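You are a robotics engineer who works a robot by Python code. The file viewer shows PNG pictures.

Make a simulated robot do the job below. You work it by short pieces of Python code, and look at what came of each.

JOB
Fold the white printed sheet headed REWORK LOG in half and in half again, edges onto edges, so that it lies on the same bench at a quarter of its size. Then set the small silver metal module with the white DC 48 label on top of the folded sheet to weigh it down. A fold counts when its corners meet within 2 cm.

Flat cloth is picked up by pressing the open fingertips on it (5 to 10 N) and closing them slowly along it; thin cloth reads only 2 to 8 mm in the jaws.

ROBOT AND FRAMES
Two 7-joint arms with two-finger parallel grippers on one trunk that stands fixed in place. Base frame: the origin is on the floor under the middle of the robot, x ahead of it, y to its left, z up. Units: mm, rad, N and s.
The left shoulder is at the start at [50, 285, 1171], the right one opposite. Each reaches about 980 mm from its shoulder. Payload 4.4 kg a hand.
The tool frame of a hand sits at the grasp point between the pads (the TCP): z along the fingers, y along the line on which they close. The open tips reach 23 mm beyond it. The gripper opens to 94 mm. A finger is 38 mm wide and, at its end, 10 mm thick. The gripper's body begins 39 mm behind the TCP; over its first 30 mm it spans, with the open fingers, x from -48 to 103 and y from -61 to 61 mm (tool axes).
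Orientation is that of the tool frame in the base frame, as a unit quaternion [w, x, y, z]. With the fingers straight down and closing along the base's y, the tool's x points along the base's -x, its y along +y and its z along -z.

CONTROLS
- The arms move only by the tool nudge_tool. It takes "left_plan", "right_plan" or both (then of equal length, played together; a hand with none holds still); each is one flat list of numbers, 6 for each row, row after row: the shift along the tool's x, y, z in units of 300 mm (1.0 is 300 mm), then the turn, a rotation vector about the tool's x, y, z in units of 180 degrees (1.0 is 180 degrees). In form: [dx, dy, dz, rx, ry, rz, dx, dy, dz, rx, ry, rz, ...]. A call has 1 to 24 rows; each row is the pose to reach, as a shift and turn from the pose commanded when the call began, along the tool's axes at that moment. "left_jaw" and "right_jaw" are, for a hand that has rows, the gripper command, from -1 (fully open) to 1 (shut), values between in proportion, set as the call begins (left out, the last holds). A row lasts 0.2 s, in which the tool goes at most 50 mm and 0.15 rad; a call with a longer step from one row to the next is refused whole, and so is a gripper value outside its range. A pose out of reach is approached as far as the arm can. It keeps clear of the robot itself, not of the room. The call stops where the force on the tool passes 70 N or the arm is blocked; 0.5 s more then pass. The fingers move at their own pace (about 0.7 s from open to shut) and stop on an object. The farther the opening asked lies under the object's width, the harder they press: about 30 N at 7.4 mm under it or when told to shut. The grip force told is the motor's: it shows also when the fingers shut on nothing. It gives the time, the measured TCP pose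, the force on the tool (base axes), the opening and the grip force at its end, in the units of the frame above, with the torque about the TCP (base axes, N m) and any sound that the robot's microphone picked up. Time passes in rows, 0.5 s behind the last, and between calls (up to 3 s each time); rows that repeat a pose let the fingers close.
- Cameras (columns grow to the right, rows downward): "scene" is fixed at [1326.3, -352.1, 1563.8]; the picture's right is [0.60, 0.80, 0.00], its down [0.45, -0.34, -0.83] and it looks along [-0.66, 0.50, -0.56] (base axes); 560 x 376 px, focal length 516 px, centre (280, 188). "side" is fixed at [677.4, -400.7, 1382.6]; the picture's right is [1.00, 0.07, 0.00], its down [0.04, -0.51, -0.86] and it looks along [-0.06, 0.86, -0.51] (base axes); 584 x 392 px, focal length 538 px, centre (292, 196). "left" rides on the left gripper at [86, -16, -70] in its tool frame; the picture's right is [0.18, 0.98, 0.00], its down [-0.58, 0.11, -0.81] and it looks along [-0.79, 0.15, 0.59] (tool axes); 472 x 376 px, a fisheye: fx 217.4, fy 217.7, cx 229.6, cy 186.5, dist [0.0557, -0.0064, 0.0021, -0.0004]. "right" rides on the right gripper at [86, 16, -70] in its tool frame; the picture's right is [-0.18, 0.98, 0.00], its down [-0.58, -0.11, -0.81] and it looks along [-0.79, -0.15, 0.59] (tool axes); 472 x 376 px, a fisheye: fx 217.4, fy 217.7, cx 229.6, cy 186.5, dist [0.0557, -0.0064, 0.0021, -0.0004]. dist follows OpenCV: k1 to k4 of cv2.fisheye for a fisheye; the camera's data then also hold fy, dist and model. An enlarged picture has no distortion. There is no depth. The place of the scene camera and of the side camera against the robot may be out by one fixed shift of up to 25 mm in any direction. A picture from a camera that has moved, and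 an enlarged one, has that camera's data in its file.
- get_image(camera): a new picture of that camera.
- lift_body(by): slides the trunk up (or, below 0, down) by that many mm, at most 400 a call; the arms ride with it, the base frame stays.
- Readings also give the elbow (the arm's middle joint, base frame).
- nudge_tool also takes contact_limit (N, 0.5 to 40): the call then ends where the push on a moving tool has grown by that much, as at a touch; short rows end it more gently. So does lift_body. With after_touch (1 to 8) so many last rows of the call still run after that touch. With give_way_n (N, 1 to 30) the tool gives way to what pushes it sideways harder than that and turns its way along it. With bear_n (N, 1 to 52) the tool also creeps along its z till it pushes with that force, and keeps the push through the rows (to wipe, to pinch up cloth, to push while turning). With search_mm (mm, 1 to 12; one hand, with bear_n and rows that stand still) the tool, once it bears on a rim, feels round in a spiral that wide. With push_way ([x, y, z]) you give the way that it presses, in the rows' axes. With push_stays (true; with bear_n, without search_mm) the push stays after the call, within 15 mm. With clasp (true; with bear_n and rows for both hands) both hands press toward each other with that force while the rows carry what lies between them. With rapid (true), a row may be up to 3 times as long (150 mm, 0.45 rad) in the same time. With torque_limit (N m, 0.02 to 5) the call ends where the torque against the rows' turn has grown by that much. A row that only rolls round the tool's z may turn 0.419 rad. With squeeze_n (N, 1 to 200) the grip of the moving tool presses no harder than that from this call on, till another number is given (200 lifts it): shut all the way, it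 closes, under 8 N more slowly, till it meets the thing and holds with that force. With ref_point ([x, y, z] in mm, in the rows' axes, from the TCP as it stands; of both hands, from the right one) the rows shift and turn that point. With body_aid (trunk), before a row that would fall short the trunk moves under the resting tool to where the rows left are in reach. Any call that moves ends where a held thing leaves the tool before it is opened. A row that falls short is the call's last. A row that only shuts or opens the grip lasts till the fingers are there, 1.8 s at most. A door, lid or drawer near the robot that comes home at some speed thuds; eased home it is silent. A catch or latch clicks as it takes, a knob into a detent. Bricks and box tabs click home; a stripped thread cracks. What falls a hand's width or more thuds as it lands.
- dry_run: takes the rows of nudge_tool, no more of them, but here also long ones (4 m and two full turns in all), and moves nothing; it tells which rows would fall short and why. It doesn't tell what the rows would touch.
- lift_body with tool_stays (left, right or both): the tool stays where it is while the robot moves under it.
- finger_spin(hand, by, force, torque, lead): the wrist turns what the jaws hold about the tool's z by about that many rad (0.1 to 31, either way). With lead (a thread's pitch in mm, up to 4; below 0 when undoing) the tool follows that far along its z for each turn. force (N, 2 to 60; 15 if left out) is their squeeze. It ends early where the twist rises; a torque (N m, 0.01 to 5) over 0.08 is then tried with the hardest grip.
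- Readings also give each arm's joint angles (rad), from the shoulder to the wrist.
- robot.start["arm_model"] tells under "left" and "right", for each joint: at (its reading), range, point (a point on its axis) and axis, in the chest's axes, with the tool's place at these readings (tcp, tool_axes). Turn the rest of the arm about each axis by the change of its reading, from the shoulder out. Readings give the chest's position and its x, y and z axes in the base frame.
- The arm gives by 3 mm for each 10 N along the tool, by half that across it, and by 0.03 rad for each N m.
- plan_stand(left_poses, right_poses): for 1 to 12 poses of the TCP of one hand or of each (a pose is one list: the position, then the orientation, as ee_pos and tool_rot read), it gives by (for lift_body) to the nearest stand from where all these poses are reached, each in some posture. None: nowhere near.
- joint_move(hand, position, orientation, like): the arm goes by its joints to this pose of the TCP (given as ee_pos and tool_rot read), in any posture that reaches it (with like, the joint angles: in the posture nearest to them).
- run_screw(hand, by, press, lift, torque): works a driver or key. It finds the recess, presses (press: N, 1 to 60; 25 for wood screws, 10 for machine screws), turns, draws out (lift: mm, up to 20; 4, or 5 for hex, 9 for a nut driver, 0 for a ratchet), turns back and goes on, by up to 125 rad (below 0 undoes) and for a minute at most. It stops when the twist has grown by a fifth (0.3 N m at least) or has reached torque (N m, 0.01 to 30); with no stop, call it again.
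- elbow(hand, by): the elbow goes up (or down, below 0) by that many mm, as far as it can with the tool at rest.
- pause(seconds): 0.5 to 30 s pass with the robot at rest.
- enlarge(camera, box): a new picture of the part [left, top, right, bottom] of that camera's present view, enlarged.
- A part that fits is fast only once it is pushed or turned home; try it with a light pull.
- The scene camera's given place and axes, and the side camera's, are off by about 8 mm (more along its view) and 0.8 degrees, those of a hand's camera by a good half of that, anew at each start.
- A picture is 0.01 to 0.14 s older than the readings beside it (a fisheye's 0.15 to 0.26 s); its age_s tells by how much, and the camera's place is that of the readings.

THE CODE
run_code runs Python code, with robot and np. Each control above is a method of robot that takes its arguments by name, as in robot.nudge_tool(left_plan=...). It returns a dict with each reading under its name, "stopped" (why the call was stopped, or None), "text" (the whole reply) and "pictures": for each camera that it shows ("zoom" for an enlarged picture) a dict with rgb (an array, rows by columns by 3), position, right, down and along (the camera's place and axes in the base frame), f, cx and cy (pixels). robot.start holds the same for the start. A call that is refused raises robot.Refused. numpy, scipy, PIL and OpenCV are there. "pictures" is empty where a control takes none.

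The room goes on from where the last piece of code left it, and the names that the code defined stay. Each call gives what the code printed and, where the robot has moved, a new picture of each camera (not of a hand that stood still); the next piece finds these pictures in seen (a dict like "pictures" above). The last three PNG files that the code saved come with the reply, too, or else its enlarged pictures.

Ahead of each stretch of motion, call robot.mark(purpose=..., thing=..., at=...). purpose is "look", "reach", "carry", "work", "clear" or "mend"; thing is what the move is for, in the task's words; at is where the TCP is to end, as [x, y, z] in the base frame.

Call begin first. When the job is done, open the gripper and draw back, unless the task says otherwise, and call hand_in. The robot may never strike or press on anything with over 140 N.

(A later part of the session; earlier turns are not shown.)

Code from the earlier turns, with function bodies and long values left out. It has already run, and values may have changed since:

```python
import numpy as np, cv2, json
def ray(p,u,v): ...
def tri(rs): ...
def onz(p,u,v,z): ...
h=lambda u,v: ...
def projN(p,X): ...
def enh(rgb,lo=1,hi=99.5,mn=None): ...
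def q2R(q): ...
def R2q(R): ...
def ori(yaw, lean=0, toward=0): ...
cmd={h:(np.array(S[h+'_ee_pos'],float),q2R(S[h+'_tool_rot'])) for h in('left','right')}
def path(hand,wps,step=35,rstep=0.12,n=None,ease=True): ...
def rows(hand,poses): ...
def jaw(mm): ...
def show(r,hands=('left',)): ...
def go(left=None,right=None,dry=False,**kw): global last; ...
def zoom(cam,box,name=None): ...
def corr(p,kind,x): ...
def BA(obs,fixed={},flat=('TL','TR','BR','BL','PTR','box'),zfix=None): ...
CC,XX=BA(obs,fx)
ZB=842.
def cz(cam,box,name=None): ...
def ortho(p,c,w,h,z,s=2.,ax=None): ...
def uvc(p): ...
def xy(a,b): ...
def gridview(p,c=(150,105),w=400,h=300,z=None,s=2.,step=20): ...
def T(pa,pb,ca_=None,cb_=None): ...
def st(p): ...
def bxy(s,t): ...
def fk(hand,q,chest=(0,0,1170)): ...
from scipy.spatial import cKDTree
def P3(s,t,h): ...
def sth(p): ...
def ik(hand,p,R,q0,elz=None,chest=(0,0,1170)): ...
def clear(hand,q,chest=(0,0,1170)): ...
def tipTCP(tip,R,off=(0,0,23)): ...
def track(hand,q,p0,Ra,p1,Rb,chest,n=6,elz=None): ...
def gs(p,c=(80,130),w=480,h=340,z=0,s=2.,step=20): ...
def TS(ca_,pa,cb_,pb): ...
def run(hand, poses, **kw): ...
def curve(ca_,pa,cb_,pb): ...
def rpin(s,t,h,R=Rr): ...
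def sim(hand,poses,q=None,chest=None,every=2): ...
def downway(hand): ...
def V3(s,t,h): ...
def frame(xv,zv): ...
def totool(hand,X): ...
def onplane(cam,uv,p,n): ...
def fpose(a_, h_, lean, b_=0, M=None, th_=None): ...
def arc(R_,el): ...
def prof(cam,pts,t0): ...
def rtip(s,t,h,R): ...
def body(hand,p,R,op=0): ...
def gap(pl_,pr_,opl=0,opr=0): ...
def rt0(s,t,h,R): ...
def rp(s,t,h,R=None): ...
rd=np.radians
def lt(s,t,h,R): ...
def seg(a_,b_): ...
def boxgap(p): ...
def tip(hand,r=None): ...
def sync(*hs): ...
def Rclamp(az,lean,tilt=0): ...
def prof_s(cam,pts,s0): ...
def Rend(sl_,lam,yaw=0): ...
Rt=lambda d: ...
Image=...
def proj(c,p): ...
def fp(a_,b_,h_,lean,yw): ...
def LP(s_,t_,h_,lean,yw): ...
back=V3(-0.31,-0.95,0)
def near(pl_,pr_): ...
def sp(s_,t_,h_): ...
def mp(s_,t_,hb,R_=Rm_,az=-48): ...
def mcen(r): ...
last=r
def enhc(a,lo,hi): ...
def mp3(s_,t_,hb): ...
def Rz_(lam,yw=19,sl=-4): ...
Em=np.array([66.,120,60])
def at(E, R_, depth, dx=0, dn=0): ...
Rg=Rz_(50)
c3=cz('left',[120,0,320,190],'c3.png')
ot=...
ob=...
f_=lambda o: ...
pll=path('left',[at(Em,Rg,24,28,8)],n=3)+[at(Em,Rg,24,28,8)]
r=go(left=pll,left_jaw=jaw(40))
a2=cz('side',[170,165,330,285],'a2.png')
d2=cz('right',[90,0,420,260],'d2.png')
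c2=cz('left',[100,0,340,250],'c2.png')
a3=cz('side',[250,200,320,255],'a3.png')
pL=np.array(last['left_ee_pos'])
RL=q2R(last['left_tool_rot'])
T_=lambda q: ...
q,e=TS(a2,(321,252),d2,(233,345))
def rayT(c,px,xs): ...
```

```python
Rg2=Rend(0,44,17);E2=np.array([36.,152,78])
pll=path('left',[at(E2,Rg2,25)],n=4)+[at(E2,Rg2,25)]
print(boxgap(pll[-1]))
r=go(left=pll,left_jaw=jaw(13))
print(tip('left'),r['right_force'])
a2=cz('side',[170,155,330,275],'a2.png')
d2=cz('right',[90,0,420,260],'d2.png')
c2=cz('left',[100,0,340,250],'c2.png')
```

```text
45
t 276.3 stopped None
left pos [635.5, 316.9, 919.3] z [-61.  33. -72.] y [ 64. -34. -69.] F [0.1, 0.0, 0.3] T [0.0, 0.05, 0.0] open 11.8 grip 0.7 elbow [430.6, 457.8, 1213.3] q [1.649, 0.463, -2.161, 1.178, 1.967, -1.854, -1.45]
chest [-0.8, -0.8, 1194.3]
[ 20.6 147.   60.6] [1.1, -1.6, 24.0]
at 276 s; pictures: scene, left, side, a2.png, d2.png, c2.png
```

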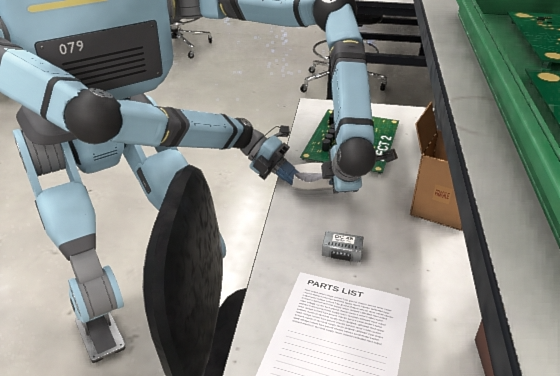

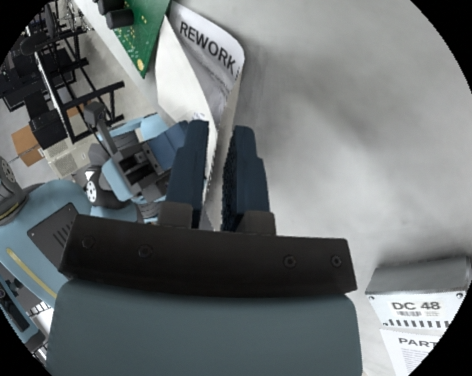

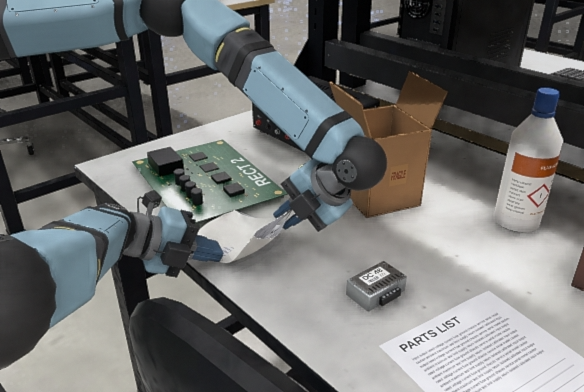

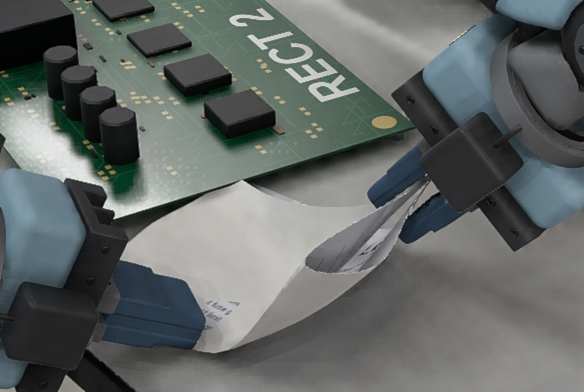

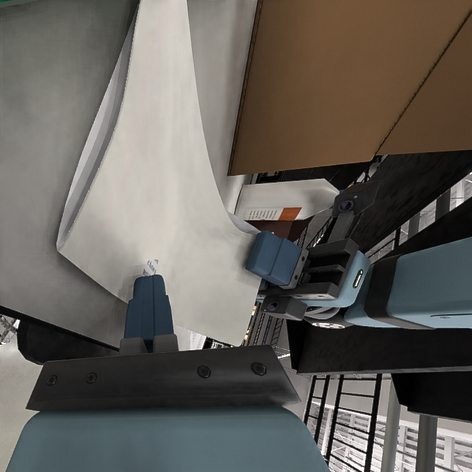

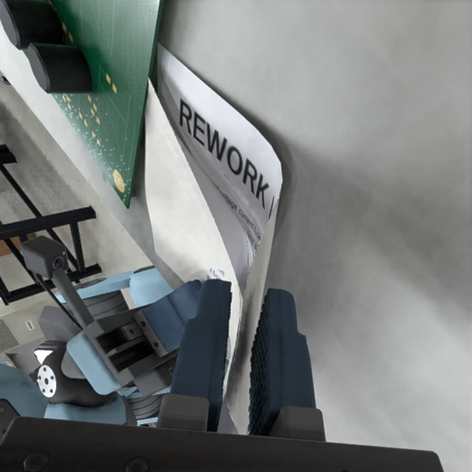

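```python
c3=cz('left',[170,90,280,240],'c3.png')
a3=cz('side',[248,190,308,240],'a3.png')
d3=cz('right',[310,130,390,230],'d3.png')
```

```text
at 276 s; pictures: c3.png, a3.png, d3.png
```

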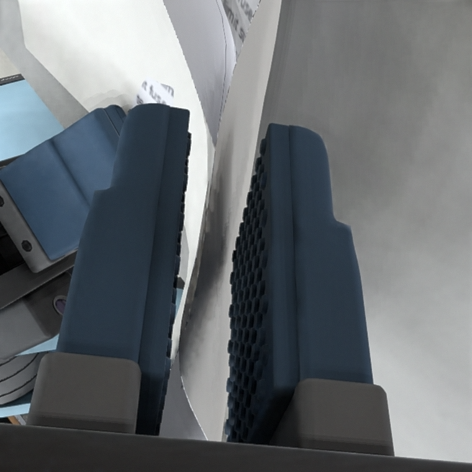

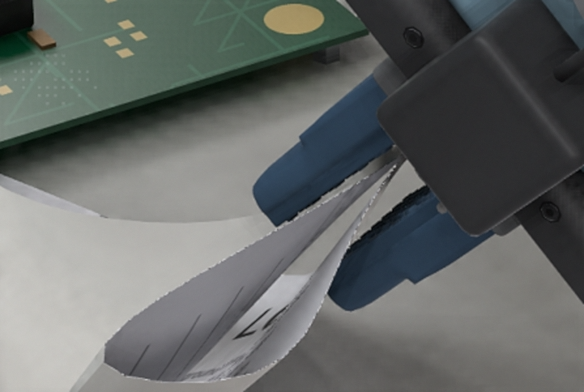

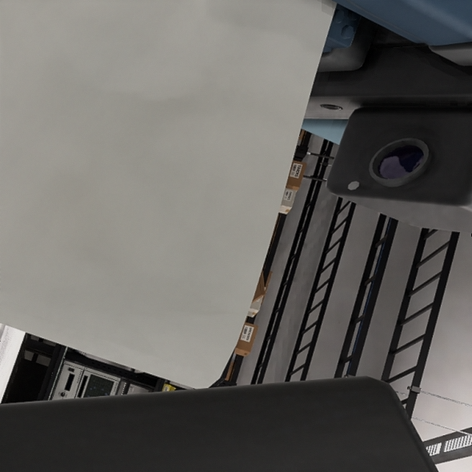

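```python
d4=cz('right',[330,50,440,150],'d4.png')
pL=np.array(last['left_ee_pos']);RL=q2R(last['left_tool_rot'])
print('corner ray',rayT(c3,(216,148),(20,25,30,35,40)))
print('edge ray',rayT(c3,(180,375),(-20,0,10,20,30,35)))
q,e=TS(a3,(104,350),d3,(207,388));print('spine end',q,e,T_(q))
print('top edge');o=curve(a3,[(130,320),(170,295),(220,262),(270,232),(330,197),(395,160)],d3,[(207,388),(232,355),(255,290),(280,205),(305,115),(337,0)]);print([T_(q).tolist() for q in o])
b3=cz('scene',[285,160,375,215],'b3.png')
```

```text
corner ray [[20.0, -4.4, 12.6], [25.0, -4.9, 6.6], [30.0, -5.4, 0.6], [35.0, -5.9, -5.4], [40.0, -6.5, -11.4]]
edge ray [[-20.0, -4.6, -5.8], [0.0, -5.8, -17.3], [10.0, -6.4, -23.1], [20.0, -7.1, -28.9], [30.0, -7.7, -34.6], [35.0, -8.0, -37.5]]
spine end [53.3 55.6 84.9] 1.3 [-97.  -13.5   2. ]
top edge
(130, 320) [48.1 66.4 85.7] 0.0
(170, 295) [46.3 77.7 85.7] 0.1
(220, 262) [43.3 92.7 85.2] 0.0
(270, 232) [ 40.6 107.7  84.5] 0.0
(330, 197) [ 37.6 126.   83.7] 0.0
(395, 160) [ 41.5 140.1  86. ] 2.1
[[-85.1, -15.4, 2.7], [-73.7, -14.2, 1.7], [-58.6, -12.8, 1.0], [-43.3, -11.0, 0.3], [-25.0, -8.6, -0.7], [-12.7, -4.5, -7.8]]
at 276 s; pictures: d4.png, b3.png
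```

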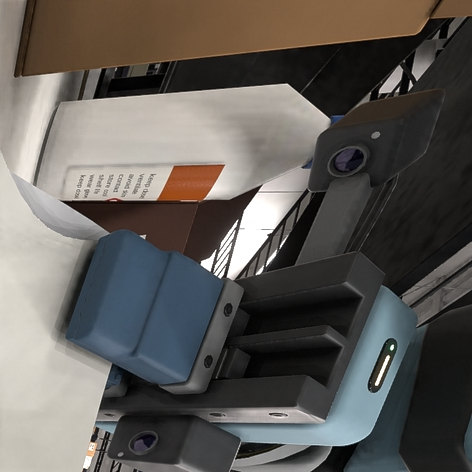

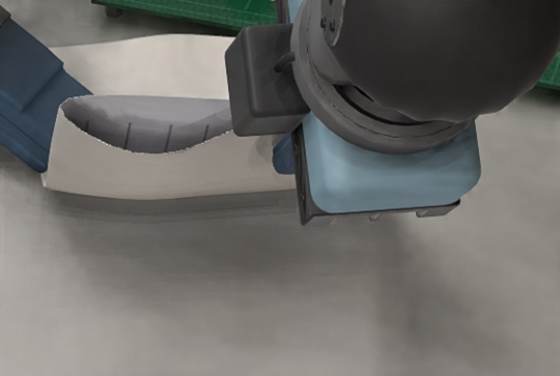

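```python
q,e=TS(c3,(216,148),d4,(142,235));print('tip',q,e,T_(q))
d5=cz('right',[345,85,385,125],'d5.png')
c4=cz('left',[195,95,245,155],'c4.png')
print('bot edge');o=curve(b3,[(62,108),(80,132),(105,147),(135,153),(170,151),(200,143),(228,132)],a3,[(104,360),(125,376),(180,382),(240,374),(285,350),(315,315),(335,275),(355,228),(380,190),(402,160)]);print([T_(q).tolist() for q in o])
o=np.array(o);print(np.cumsum(np.linalg.norm(np.diff(np.vstack([[53.3,55.6,84.9],o]),axis=0),axis=1)).round())
```

```text
tip [ 21.5 179.7  79.3] 1.9 [31.  -5.3  2.4]
bot edge
(62, 108) [57.8 54.6 85.4] 0.0
(80, 132) [77.1 63.5 88.8] 0.0
(105, 147) [74.8 72.6 83. ] 1.0
(135, 153) [62.5 82.1 72.7] 0.5
(170, 151) [62.3 94.4 74.3] 0.0
(200, 143) [ 58.8 104.7  76.5] 0.1
(228, 132) [ 53.7 114.2  79. ] 0.1
[[-99.2, -10.9, -1.2], [-96.3, 2.0, -18.1], [-86.9, 6.3, -14.2], [-74.3, 6.9, -0.5], [-62.4, 8.3, -3.9], [-51.5, 6.6, -5.3], [-41.0, 3.3, -5.6]]
[ 5. 26. 37. 56. 68. 79. 90.]
at 276 s; pictures: d5.png, c4.png
```

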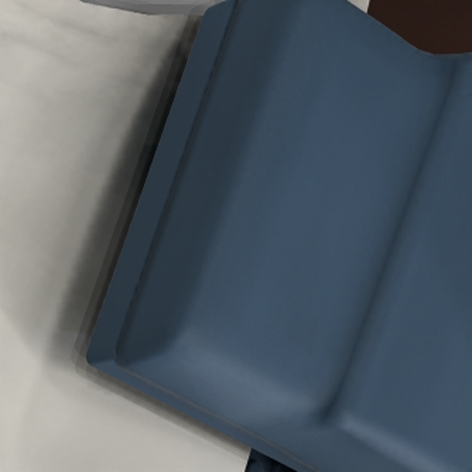

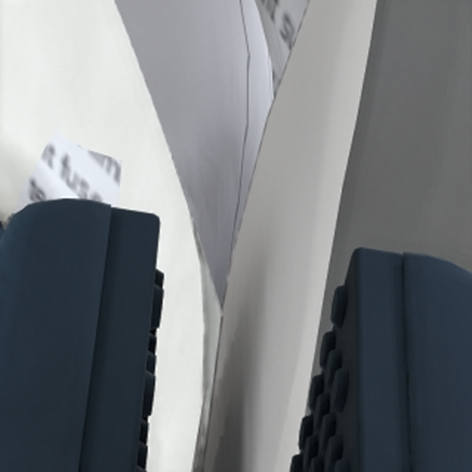

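```python
print('far spine end',sth(onz(d2,56,248,ZB+3)),sth(onz(d2,118,293,ZB+3)))
print('A',sth(onz(c2,157,40,ZB+1)),'bottom back edge',[sth(onz(c2,*p,ZB+1)) for p in [(200,78),(250,125),(276,152)]])
print('B',TS(c2,(150,72),a2,(244,180)))
print('vertex',sth(onz(a2,212,352,ZB+3)),TS(a2,(222,350),b3,(45,185)))
print(tip('right'))
```

```text
far spine end [-113.4   26.7    3. ] [-74.5  31.3   3. ]
A [-130.8  157.8    1. ] bottom back edge [array([-95.6, 162.6,   1. ]), array([-57.4, 166.9,   1. ]), array([-38.1, 168.2,   1. ])]
B (array([-127.4,  146.1,    6.7]), 0.2)
vertex [-10.9  41.9   3. ] (array([-1.3, 41.8, 10. ]), 0.1)
[-35.7  49.9   7. ]
at 276 s; pictures: none, as the robot has not moved
```

```python
S0=np.array([-113.4,26.7]);th0=7.5
def AB(a_,b_,h_,lean,yw,S=None,t0=None):
    S=S0 if S is None else S;t0=rd(th0 if t0 is None else t0)
    q=S+a_*np.array([np.cos(t0),np.sin(t0)])+b_*np.array([-np.sin(t0),np.cos(t0)])
    return LP(q[0],q[1],h_,lean,yw)
pll=path('left',[AB(134,101,68,27,13),AB(119,101,73,11,9)],n=8)
prr=(np.array(last['right_ee_pos']),q2R(last['right_tool_rot']))
print([gap(a,prr,8,0) for a in pll],[boxgap(a) for a in pll])
robot.mark(purpose='work',thing='second fold of the REWORK LOG sheet, again',at=[float(x) for x in pll[-1][0]])
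r=go(left=pll,left_jaw=jaw(8))
print(tip('left'),r['right_force'])
a2=cz('side',[170,155,330,275],'a2.png')
b2=cz('scene',[262,130,372,210],'b2.png')
c2=cz('left',[60,0,320,240],'c2.png')
d2=cz('right',[90,0,440,260])
```

```text
[98, 97, 96, 95, 93, 92, 91, 90] [46, 47, 48, 50, 53, 57, 61, 63]
t 278.4 stopped None
left pos [601.9, 338.5, 936.9] z [-15.  11. -98.] y [ 79. -58. -19.] F [-1.0, -1.0, 0.0] T [-0.03, 0.0, -0.03] open 8.2 grip 0.0 elbow [355.4, 568.1, 1247.6] q [1.766, 0.787, -2.1, 1.639, 1.724, -1.367, -1.417]
chest [-1.8, -1.0, 1197.5]
[ -7.6 142.4  72.3] [2.3, -2.2, 24.2]
at 279 s; pictures: scene, left, side, a2.png, b2.png, c2.png
```

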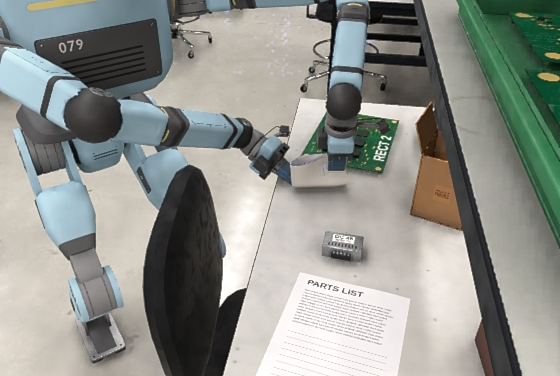

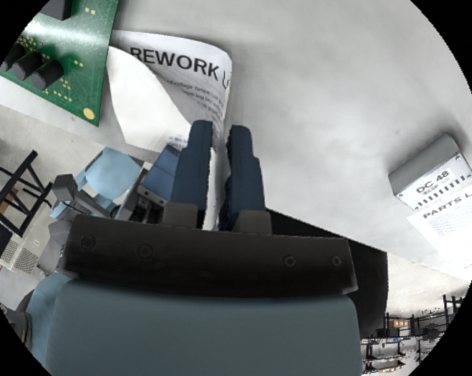

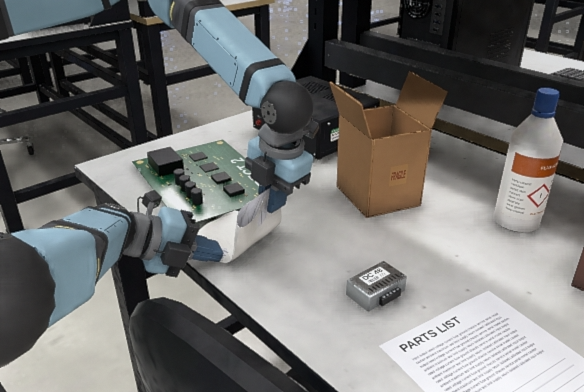

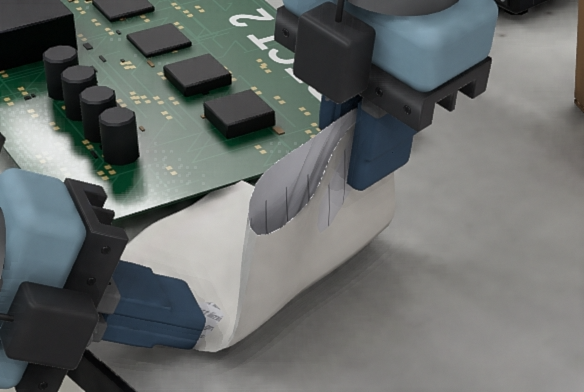

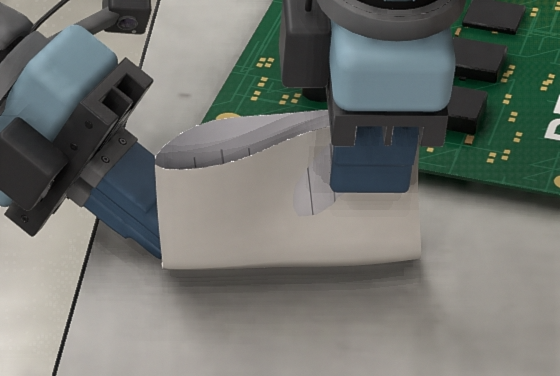

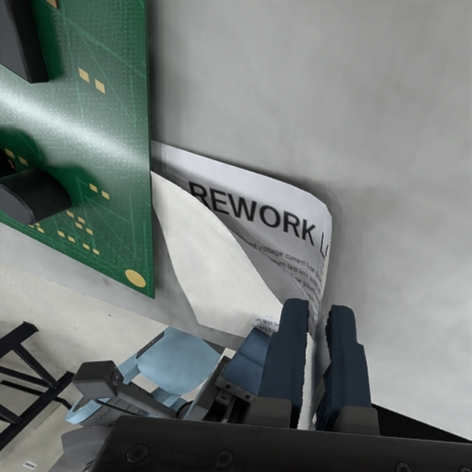

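```python
c3=cz('left',[160,80,280,240],'c3.png')
Image.fromarray(d2['rgb']).save('d2.png')
d3=cz('right',[300,40,440,180],'d3.png')
b3=cz('scene',[285,140,355,195])
```

```text
at 279 s; pictures: c3.png, d2.png, d3.png
```

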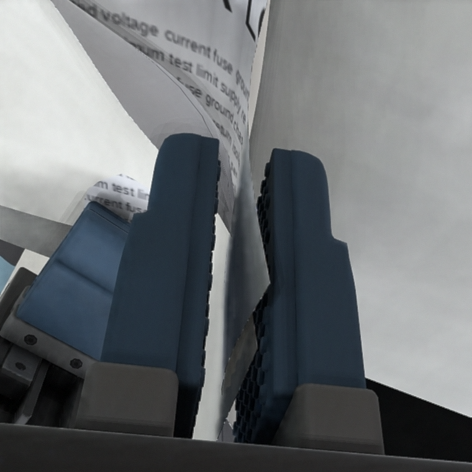

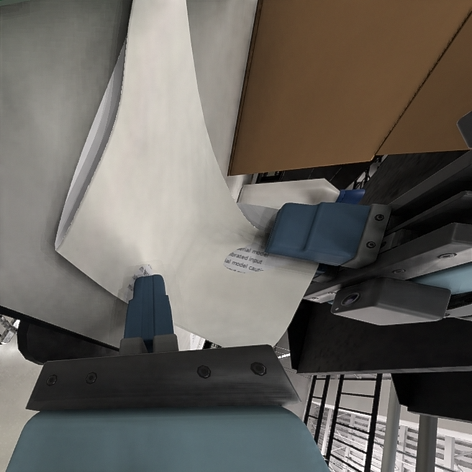

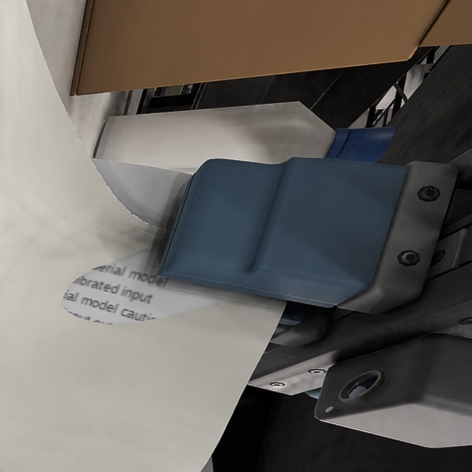

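```python
pL=np.array(last['left_ee_pos']);RL=q2R(last['left_tool_rot'])
import io,contextlib
def cv(*a):
    with contextlib.redirect_stdout(io.StringIO()): o=curve(*a)
    return o
def rep(nm,o): print(nm);[print('  ',q,T_(q)) for q in o]
rep('inner end',cv(b2,[(157,155),(180,135),(210,121),(250,116),(290,113),(326,111)],a2,[(249,195),(254,182),(262,172),(285,152),(310,135),(330,122),(355,110)]))
rep('outer end',cv(b2,[(160,165),(185,169),(220,165),(260,151),(300,137),(326,129)],a2,[(249,205),(250,225),(265,234),(290,222),(312,195),(328,160),(340,135),(355,112)]))
rep('inner back',cv(d2,[(190,20),(200,95),(215,150),(235,200),(250,222),(265,230)],c2,[(152,170),(190,190),(210,210),(230,235),(262,280),(283,303),(295,330)]))
rep('outer back',cv(b2,[(421,255),(420,225),(419,190),(418,150)],c2,[(300,187),(320,198),(330,212),(330,240),(322,290),(320,320),(330,360)]))
print('corner ray',rayT(c3,(270,281),(15,20,25,30,35)))
```

```text
inner end
   [ 32.8  43.2 108.5] [-104.3   17.   -17. ]
   [ 18.9  51.2 105.2] [-94.3   5.4 -11.4]
   [  6.5  63.8 104.9] [-79.9  -4.6  -9.2]
   [ -2.4  82.5 104.3] [-60.1 -10.3  -7.5]
   [ -7.3 101.6 105. ] [-40.4 -12.2  -7.9]
   [ -9.9 118.9 106.4] [-22.9 -12.3  -9.3]
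outer end
   [40.1 44.1 99. ] [-104.6   26.1   -9.1]
   [28.2 54.8 89.9] [-92.2  17.9   1.7]
   [-7.9 68.1 71.1] [-73.3 -11.5  26.5]
   [20.  89.9 98.6] [-56.2  13.7  -6.4]
   [  7.  108.  100.6] [-36.3   3.4  -6.4]
   [ -2.  119.9 100.9] [-23.2  -3.5  -5.4]
inner back
   [-117.9  145.5    8.8] [ 20.4 -94.4 106. ]
   [-97.4 145.2  13. ] [ 16.9 -75.4  98.1]
   [-75.9 140.7  23.6] [  9.1 -57.3  83.7]
   [-49.  134.5  41.4] [ -1.3 -35.5  61.3]
   [-30.9 135.   55.4] [ -3.6 -20.5  44.2]
   [-22.1 136.9  67.9] [ -3.2 -14.1  30.3]
outer back
   [-24.7 171.6  17. ] [31.6 -1.6 79.7]
   [-18.  169.6  39.6] [28.5  0.3 56.2]
   [-14.5 167.4  62.6] [25.8 -1.1 33.1]
   [-10.1 165.1  88.5] [22.8 -2.1  6.9]
corner ray [[15.0, 3.4, -10.0], [20.0, 2.4, -14.3], [25.0, 1.5, -18.6], [30.0, 0.5, -22.9], [35.0, -0.5, -27.2]]
at 279 s; pictures: none, as the robot has not moved
```

```python
p0,R_=cmd['left']
r=go(left=[(p0,R_)]*2,left_jaw=1.0)
S1=np.array([-104.,34]);th1=-3
tg=AB(118,101,74,9,-4,S1,th1)
sync('right')
pr,Rr=cmd['right']
pll=[cmd['left']]*2+path('left',[tg],n=6)
plr=path('right',[(pr+np.array([0,0,14.]),Rr)],n=3); plr+= [plr[-1]]*(len(pll)-len(plr))
print([gap(a,b) for a,b in zip(pll,plr)])
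r=go(left=pll,right=plr)
print(tip('left'),tip('right'))
a2=cz('side',[170,155,330,285],'a2.png')
b2=cz('scene',[262,130,372,210])
c2=cz('left',[40,0,300,240],'c2.png')
d2=cz('right',[90,0,440,260],'d2.png')
```

```text
t 284.1 stopped None
left pos [601.6, 338.0, 937.0] z [-15.  12. -98.] y [ 79. -58. -19.] F [0.9, 1.1, 0.4] T [0.03, 0.0, 0.0] open 2.2 grip 15.0 elbow [355.4, 568.1, 1247.6] q [1.766, 0.785, -2.1, 1.642, 1.723, -1.367, -1.414]
chest [-1.8, -1.0, 1197.5]
[88, 84, 82, 81, 81, 80, 80, 80]
t 286.8 stopped None
left pos [612.3, 309.3, 941.2] z [-11.  12. -99.] y [ 65. -74. -16.] F [-0.7, 0.5, 0.0] T [0.0, 0.01, 0.03] open 2.2 grip 15.1 elbow [368.6, 556.2, 1246.2] q [1.752, 0.744, -2.066, 1.646, 1.684, -1.351, -1.574]
right pos [496.7, 286.0, 863.7] z [ 77.  39. -50.] y [45. 23. 87.] F [-1.2, -1.2, 0.2] T [0.0, -0.03, 0.0] open 0.0 grip 0.0 elbow [431.8, -135.1, 1119.7] q [1.395, -0.332, -2.058, 1.405, -2.843, 1.161, 0.297]
chest [0.5, -1.0, 1197.3]
[ 21.1 130.   76.5] [-34.3  50.5  10.2]
at 287 s; pictures: scene, right, left, side, a2.png, c2.png, d2.png
```

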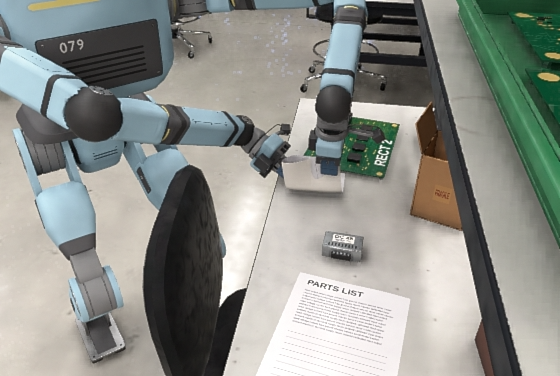

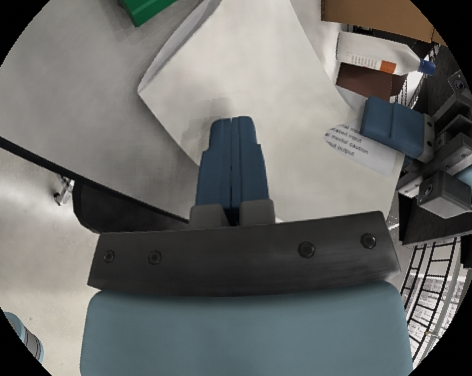

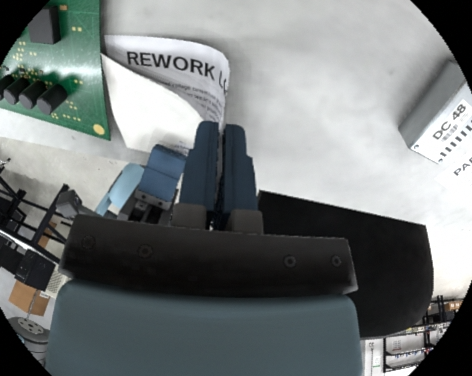

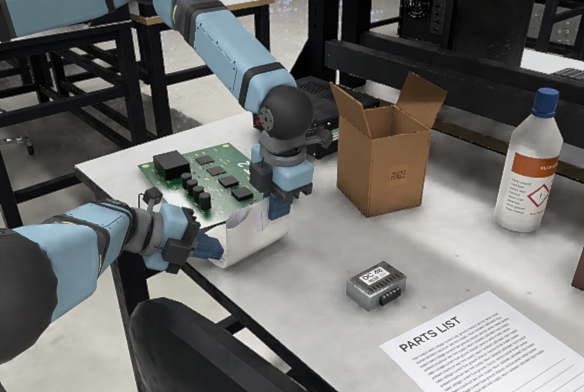

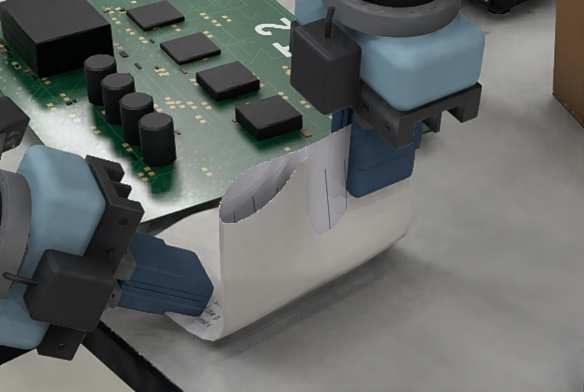

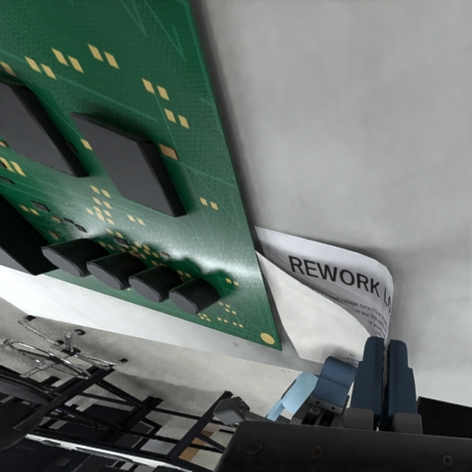

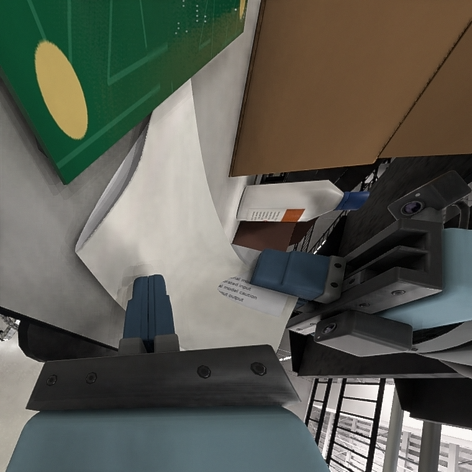

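```python
a3=cz('side',[125,125,305,245],'a3.png')
b3=cz('scene',[290,100,410,185],'b3.png')
s0=robot.start['pictures']
Image.fromarray(np.hstack([np.array(Image.fromarray(s0['scene']['rgb'][100:185,290:410]).resize((600,425),Image.LANCZOS)),np.array(Image.fromarray(s0['side']['rgb'][125:245,125:305]).resize((638,425),Image.LANCZOS))])).save('st.png')
print(last['text'][-200:])
```

```text
w a turn about the tool's z of: [2.618, -3.316]
trunk travel left (down, up): [-274.0, 289.0]
chest position: [0.5, -1.0, 1197.3]
chest axes: [[1.0, 0.0, 0.0001], [0.0, 1.0, 0.0], [-0.0001, 0.0, 1.0]]
at 287 s; pictures: a3.png, b3.png, st.png
```

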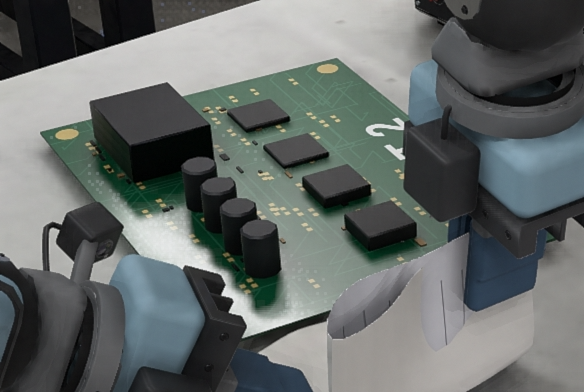

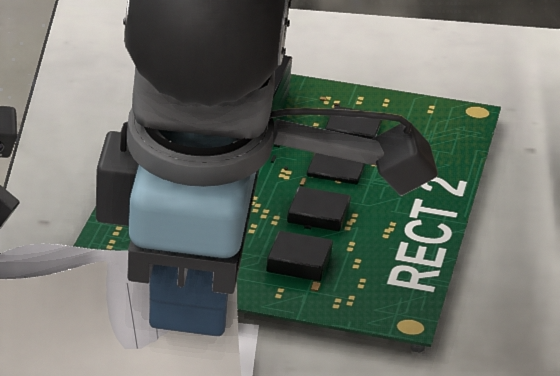

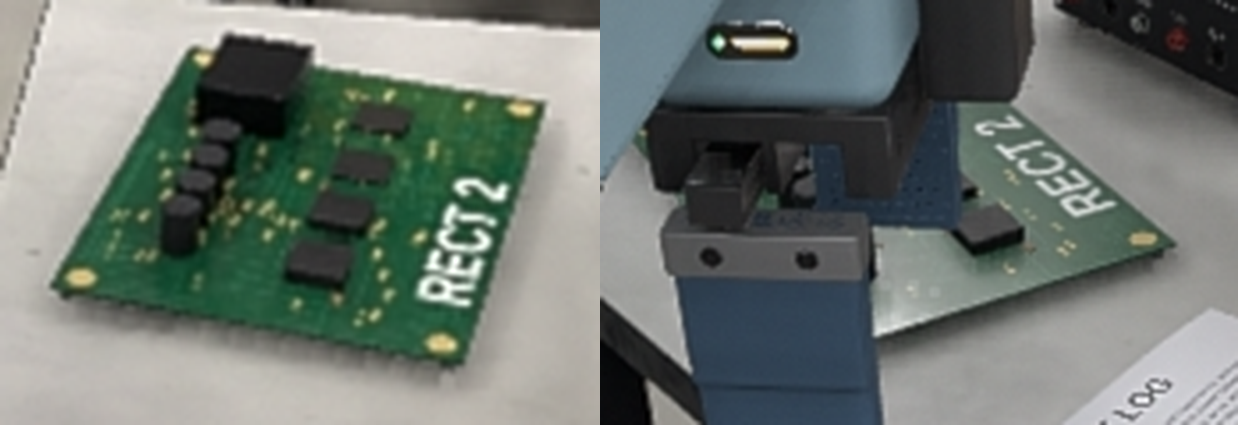

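```python
sc0=corr(s0['scene'],'scene',CC['scene'])
st_={k:sth(onz(sc0,290+(x+0.5)/5-0.5,100+(y+0.5)/5-0.5,ZB+7)) for k,(x,y) in dict(nf=(78,277),nb=(441,343),fb=(519,108),ff=(200,59)).items()}
now=dict(nb=sth(onz(b3,411,327,ZB+7)),fb=sth(onz(b3,477,112,ZB+7)),fb2=TS(b3,(477,112),a3,(327,69))[0],ff=sth(onz(a3,67,134,ZB+7)),nf=TS(c2,(267,339),d2,(61,90))[0])
print(st_);print(now)
for k in ('nf','nb','fb','ff'): print(k,(now[k]-st_[k]).round(1))
c3=cz('left',[75,15,165,105],'c3.png')
d3=cz('right',[120,0,300,90],'d3.png')
```

```text
{'nf': array([-159.8,   54.9,    7. ]), 'nb': array([-125.6,  245.9,    7. ]), 'fb': array([-396.2,  291.3,    7. ]), 'ff': array([-429.4,   99. ,    7. ])}
{'nb': array([-99.3, 250.4,   7. ]), 'fb': array([-370.3,  294. ,    7. ]), 'fb2': array([-370.4,  294. ,    7.4]), 'ff': array([-404.9,  105.6,    7. ]), 'nf': array([-130.9,   61.1,    8.9])}
nf [28.9  6.2  1.9]
nb [26.3  4.5  0. ]
fb [25.9  2.6  0. ]
ff [24.5  6.6  0. ]
at 287 s; pictures: c3.png, d3.png
```

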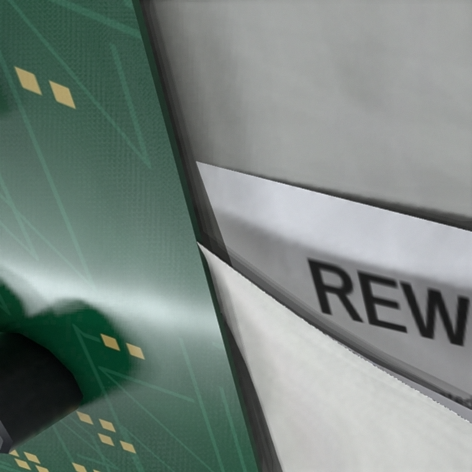

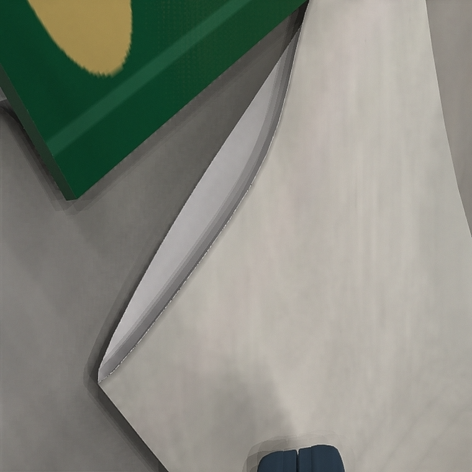

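```python
pL=np.array(last['left_ee_pos']);RL=q2R(last['left_tool_rot'])
print('far spine end',sth(onz(d2,76,250,ZB+3)),sth(onz(d2,125,308,ZB+3)),TS(d2,(76,250),c2,(300,359)))
print('A',sth(onz(c3,196,161,ZB+0.5)),'B',[sth(onz(c3,197,241,ZB+h_)) for h_ in (4,7)],TS(c3,(197,241),d2,(190,80)))
print('bottom back edge',[sth(onz(c2,*p,ZB+1)) for p in [(300,238),(350,250),(378,259)]])
Image.fromarray(b2['rgb']).save('b2.png')
print('vertex',sth(onz(a2,212,340,ZB+3)))
print('board edge',[sth(onz(c3,*p,ZB+7)) for p in [(135,0),(250,470)]])
c4=cz('left',[160,80,280,240],'c4.png')
```

```text
far spine end [-103.2   34.8    3. ] [-54.2  30.3   3. ] (array([-102. ,   33.6,    3.4]), 1.7)
A [-99.7 166.2   0.5] B [array([-104.5,  151.1,    4. ]), array([-102. ,  152.3,    7. ])] (array([-101. ,  152.6,    7.9]), 0.2)
bottom back edge [array([-64.5, 164.7,   1. ]), array([-25.6, 163.8,   1. ]), array([ -3.6, 161.8,   1. ])]
vertex [-2.3 31.9  3. ]
board edge [array([-95.2, 191.2,   7. ]), array([-115.1,   88.9,    7. ])]
at 287 s; pictures: b2.png, c4.png
```

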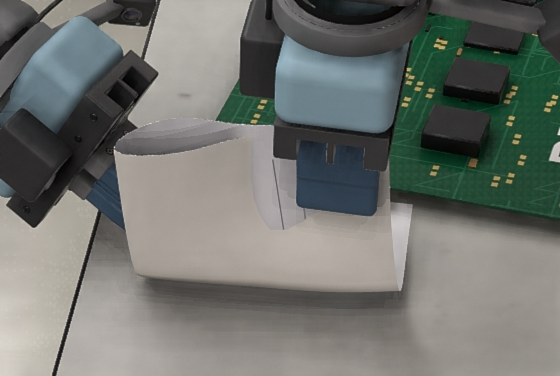

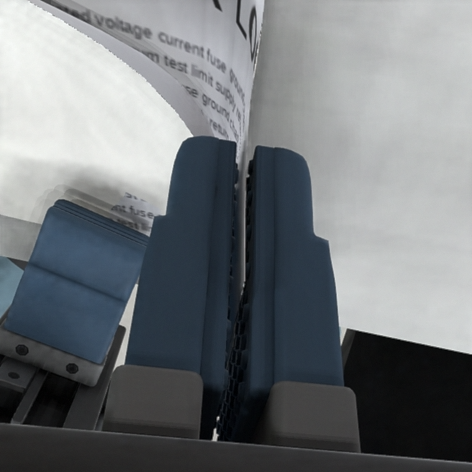

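```python
S1=np.array([-102.5,34]);th1=-2
sync('right')
r=go(right=[cmd['right']]*3,bear_n=20,push_way=downway('right'),push_stays=True)
prr=(np.array(last['right_ee_pos']),q2R(last['right_tool_rot']));KR=cKDTree(body('right',*prr))
for ang in (90,100,110,120,130):
    a_=103+104*np.cos(rd(ang));q=S1+a_*np.array([np.cos(rd(th1)),np.sin(rd(th1))])+2*np.array([0,1]);print(ang,round(KR.query(P3(q[0],q[1],104*np.sin(rd(ang))))[0]),end='; ')
pll=path('left',[AB(103,101,73,-8,-3,S1,th1),AB(85,102,70,-21,-2,S1,th1),AB(68,102,62,-30,-2,S1,th1)],step=12,rstep=0.085)
print(len(pll),[gap(a,prr) for a in pll])
robot.mark(purpose='work',thing='second fold of the REWORK LOG sheet, again',at=[float(x) for x in AB(36,101,7,-31,-2,S1,th1)[0]])
r=go(left=pll,squeeze_n=25)
print(tip('left'),tip('right'),r['right_force'])
a2=cz('side',[170,155,330,285],'a2.png')
b2=cz('scene',[262,130,372,210])
c2=cz('left',[60,0,320,240],'c2.png')
d2=cz('right',[90,0,440,260],'d2.png')
```

```text
t 287.5 stopped None
right pos [495.5, 286.9, 861.2] z [ 78.  40. -48.] y [43. 22. 88.] F [0.3, -2.2, 21.8] T [0.14, -0.26, -0.02] open 0.0 grip 0.1 elbow [433.4, -129.9, 1115.7] q [1.384, -0.335, -2.066, 1.395, -2.866, 1.161, 0.307]
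chest [-2.0, -0.4, 1196.6]
90 26; 100 18; 110 11; 120 5; 130 7; 10 [86, 84, 81, 78, 74, 69, 64, 61, 59, 59]
t 289.9 stopped None
left pos [567.7, 357.2, 925.5] z [ 35. -37. -86.] y [ 59. -63.  50.] F [1.6, -3.3, -2.3] T [-0.03, -0.15, 0.03] open 1.8 grip 30.1 elbow [225.6, 665.3, 1197.7] q [1.648, 1.176, -1.995, 1.936, 1.503, -0.703, -1.639]
chest [-0.8, -0.4, 1194.9]
[-29.1 131.8  63.6] [-36.3  50.6   8.1] [1.3, -0.3, 19.8]
at 290 s; pictures: scene, right, left, side, a2.png, c2.png, d2.png
```

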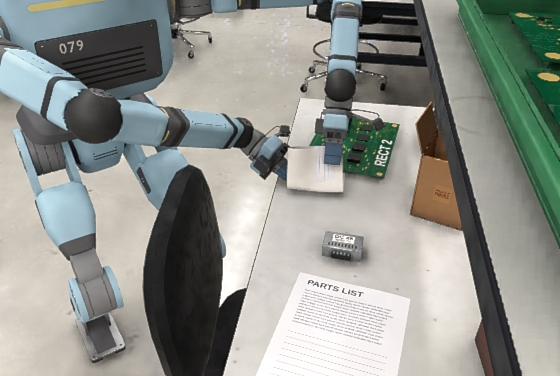

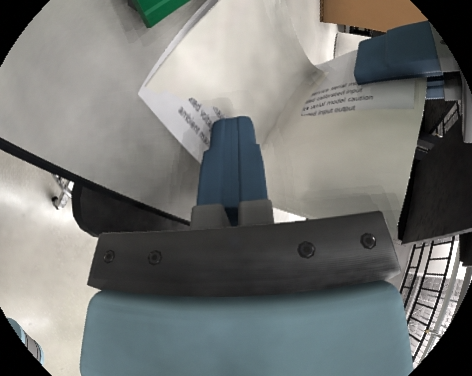

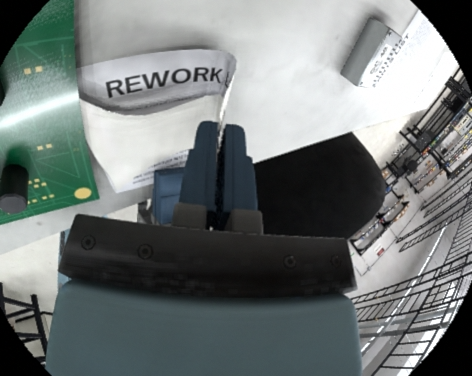

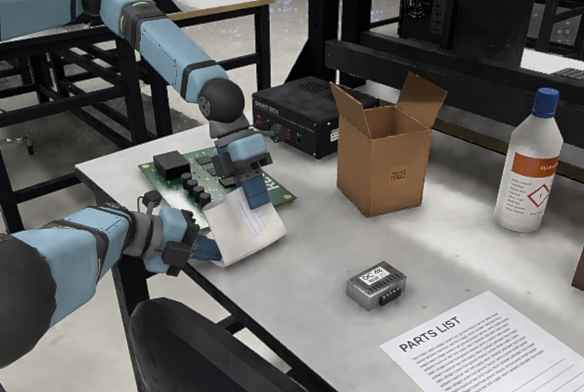

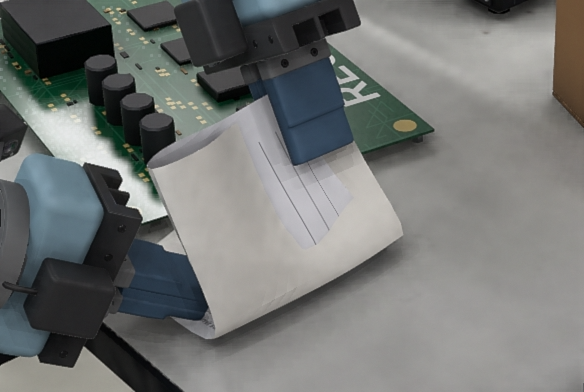

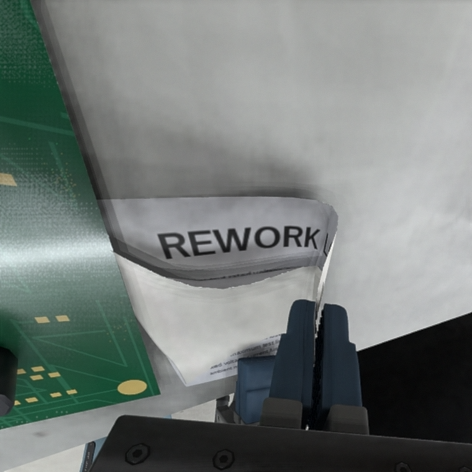

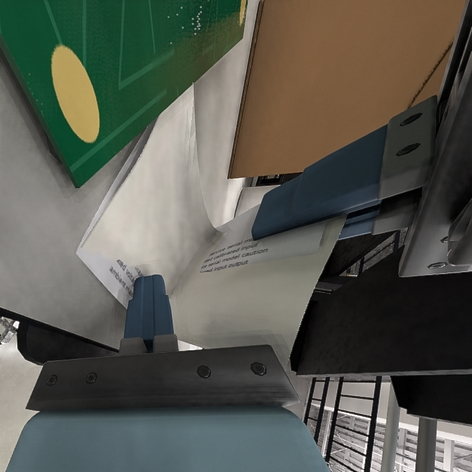

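```python
sync('right')
pr,Rr=cmd['right']
wps=[(pr+np.array([0,0,11.])+back*1,Rr),(pr+np.array([0,0,14.])+back*15,Rr),(pr+np.array([0,0,17.])+back*42,Rr)]
plr=path('right',wps,n=6)
pll=[cmd['left']]*4+path('left',[AB(56,102,50,-31,-2,S1,th1),AB(46,102,36,-31,-2,S1,th1)],n=5)
plr+=[plr[-1]]*(len(pll)-len(plr))
robot.mark(purpose='work',thing='second fold of the REWORK LOG sheet, again',at=[float(x) for x in AB(36,101,7,-31,-2,S1,th1)[0]])
r=go(left=pll,right=plr)
sync('right')
print(tip('left'),tip('right'))
a2=cz('side',[170,165,330,285],'a2.png')
b2=cz('scene',[262,130,372,210])
c2=cz('left',[60,0,320,240],'c2.png')
d2=cz('right',[120,0,400,200],'d2.png')
```

```text
t 292.2 stopped None
left pos [552.6, 375.5, 901.9] z [ 36. -38. -85.] y [ 58. -62.  53.] F [0.6, -0.3, 7.5] T [-0.37, -0.18, 0.06] open 2.7 grip 29.4 elbow [210.8, 674.4, 1190.6] q [1.597, 1.225, -2.004, 1.944, 1.487, -0.635, -1.682]
right pos [458.8, 266.7, 871.4] z [ 77.  39. -50.] y [44. 22. 87.] F [0.0, 0.6, -0.2] T [0.01, -0.01, 0.01] open 0.0 grip 0.1 elbow [437.7, -139.9, 1121.2] q [1.408, -0.302, -2.053, 1.546, -2.857, 1.265, 0.33]
chest [-0.6, -0.5, 1195.2]
[-52.2 134.   40.3] [-47.4  10.1  18. ]
at 292 s; pictures: scene, right, left, side, a2.png, c2.png, d2.png
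```

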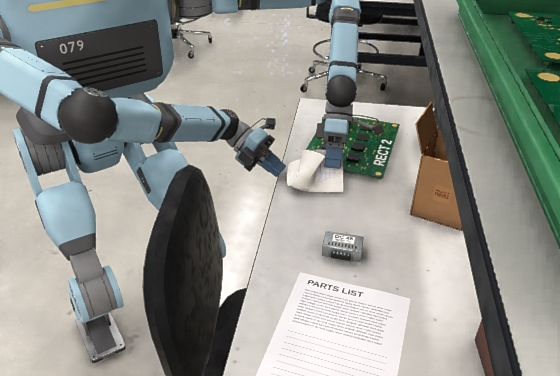

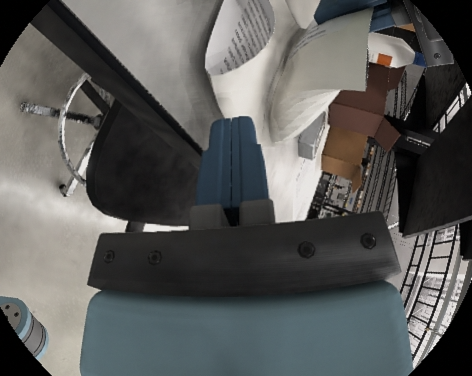

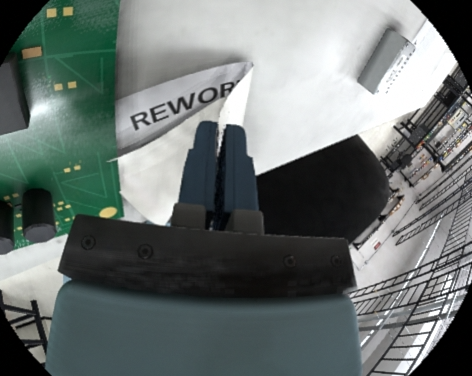

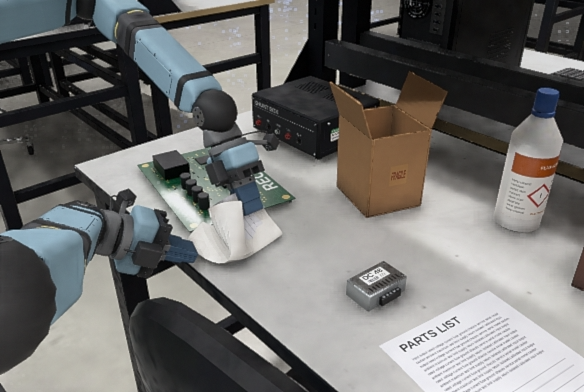

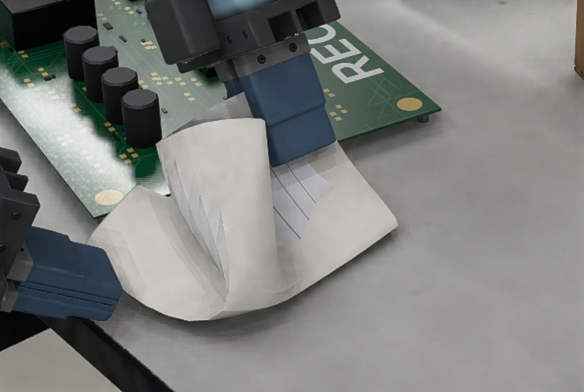

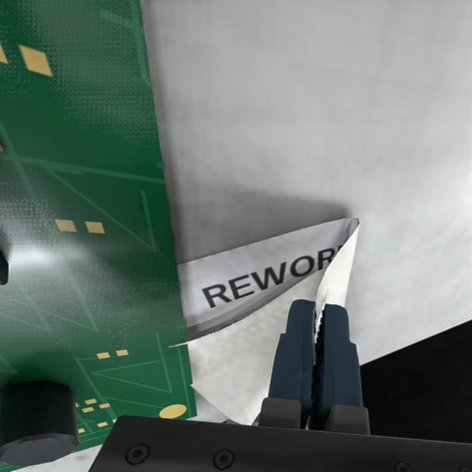

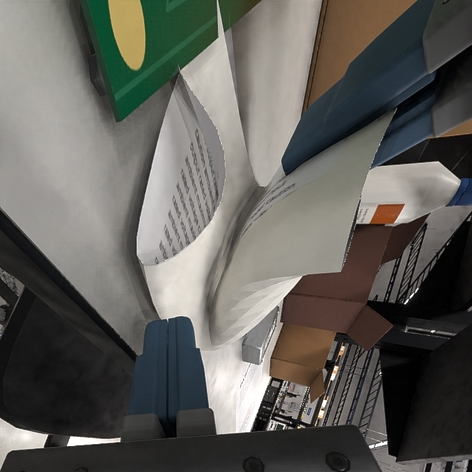

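```python
Image.fromarray(b2['rgb']).save('b2.png')
c3=cz('left',[80,110,180,230],'c3.png')
d3=cz('right',[180,0,300,100],'d3.png')
print('board pads',sth(onz(a2,410,104,ZB+7)),sth(onz(a2,109,197,ZB+7)))
print('far spine end',TS(a2,(86,243),d2,(140,262)))
print('near corner',TS(a2,(157,143),d2,(342,272)))
print('bottom back edge',[sth(onz(c2,*p,ZB+1)) for p in [(178,264),(240,247),(300,229),(356,218)]])
print('back crease',TS(c2,(358,220),a2,(398,226)))
print('B?',TS(c2,(170,346),d2,(217,0)),'kink',TS(c2,(192,383),d2,(178,68)))
```

```text
board pads [-100.8  249.6    7. ] [-135.    59.6    7. ]
far spine end (array([-96.2,  21.1,  13.2]), 1.3)
near corner (array([-65.7,  52.5,  76.2]), 1.3)
bottom back edge [array([-99.4, 154.5,   1. ]), array([-73. , 158.1,   1. ]), array([-43.4, 162.9,   1. ]), array([-10.6, 165.3,   1. ])]
back crease (array([-11.2, 165.1,   3.3]), 0.4)
B? (array([-115.9,  116.5,    6.3]), 0.5) kink (array([-114.7,   81.9,    6. ]), 0.8)
at 292 s; pictures: b2.png, c3.png, d3.png
```

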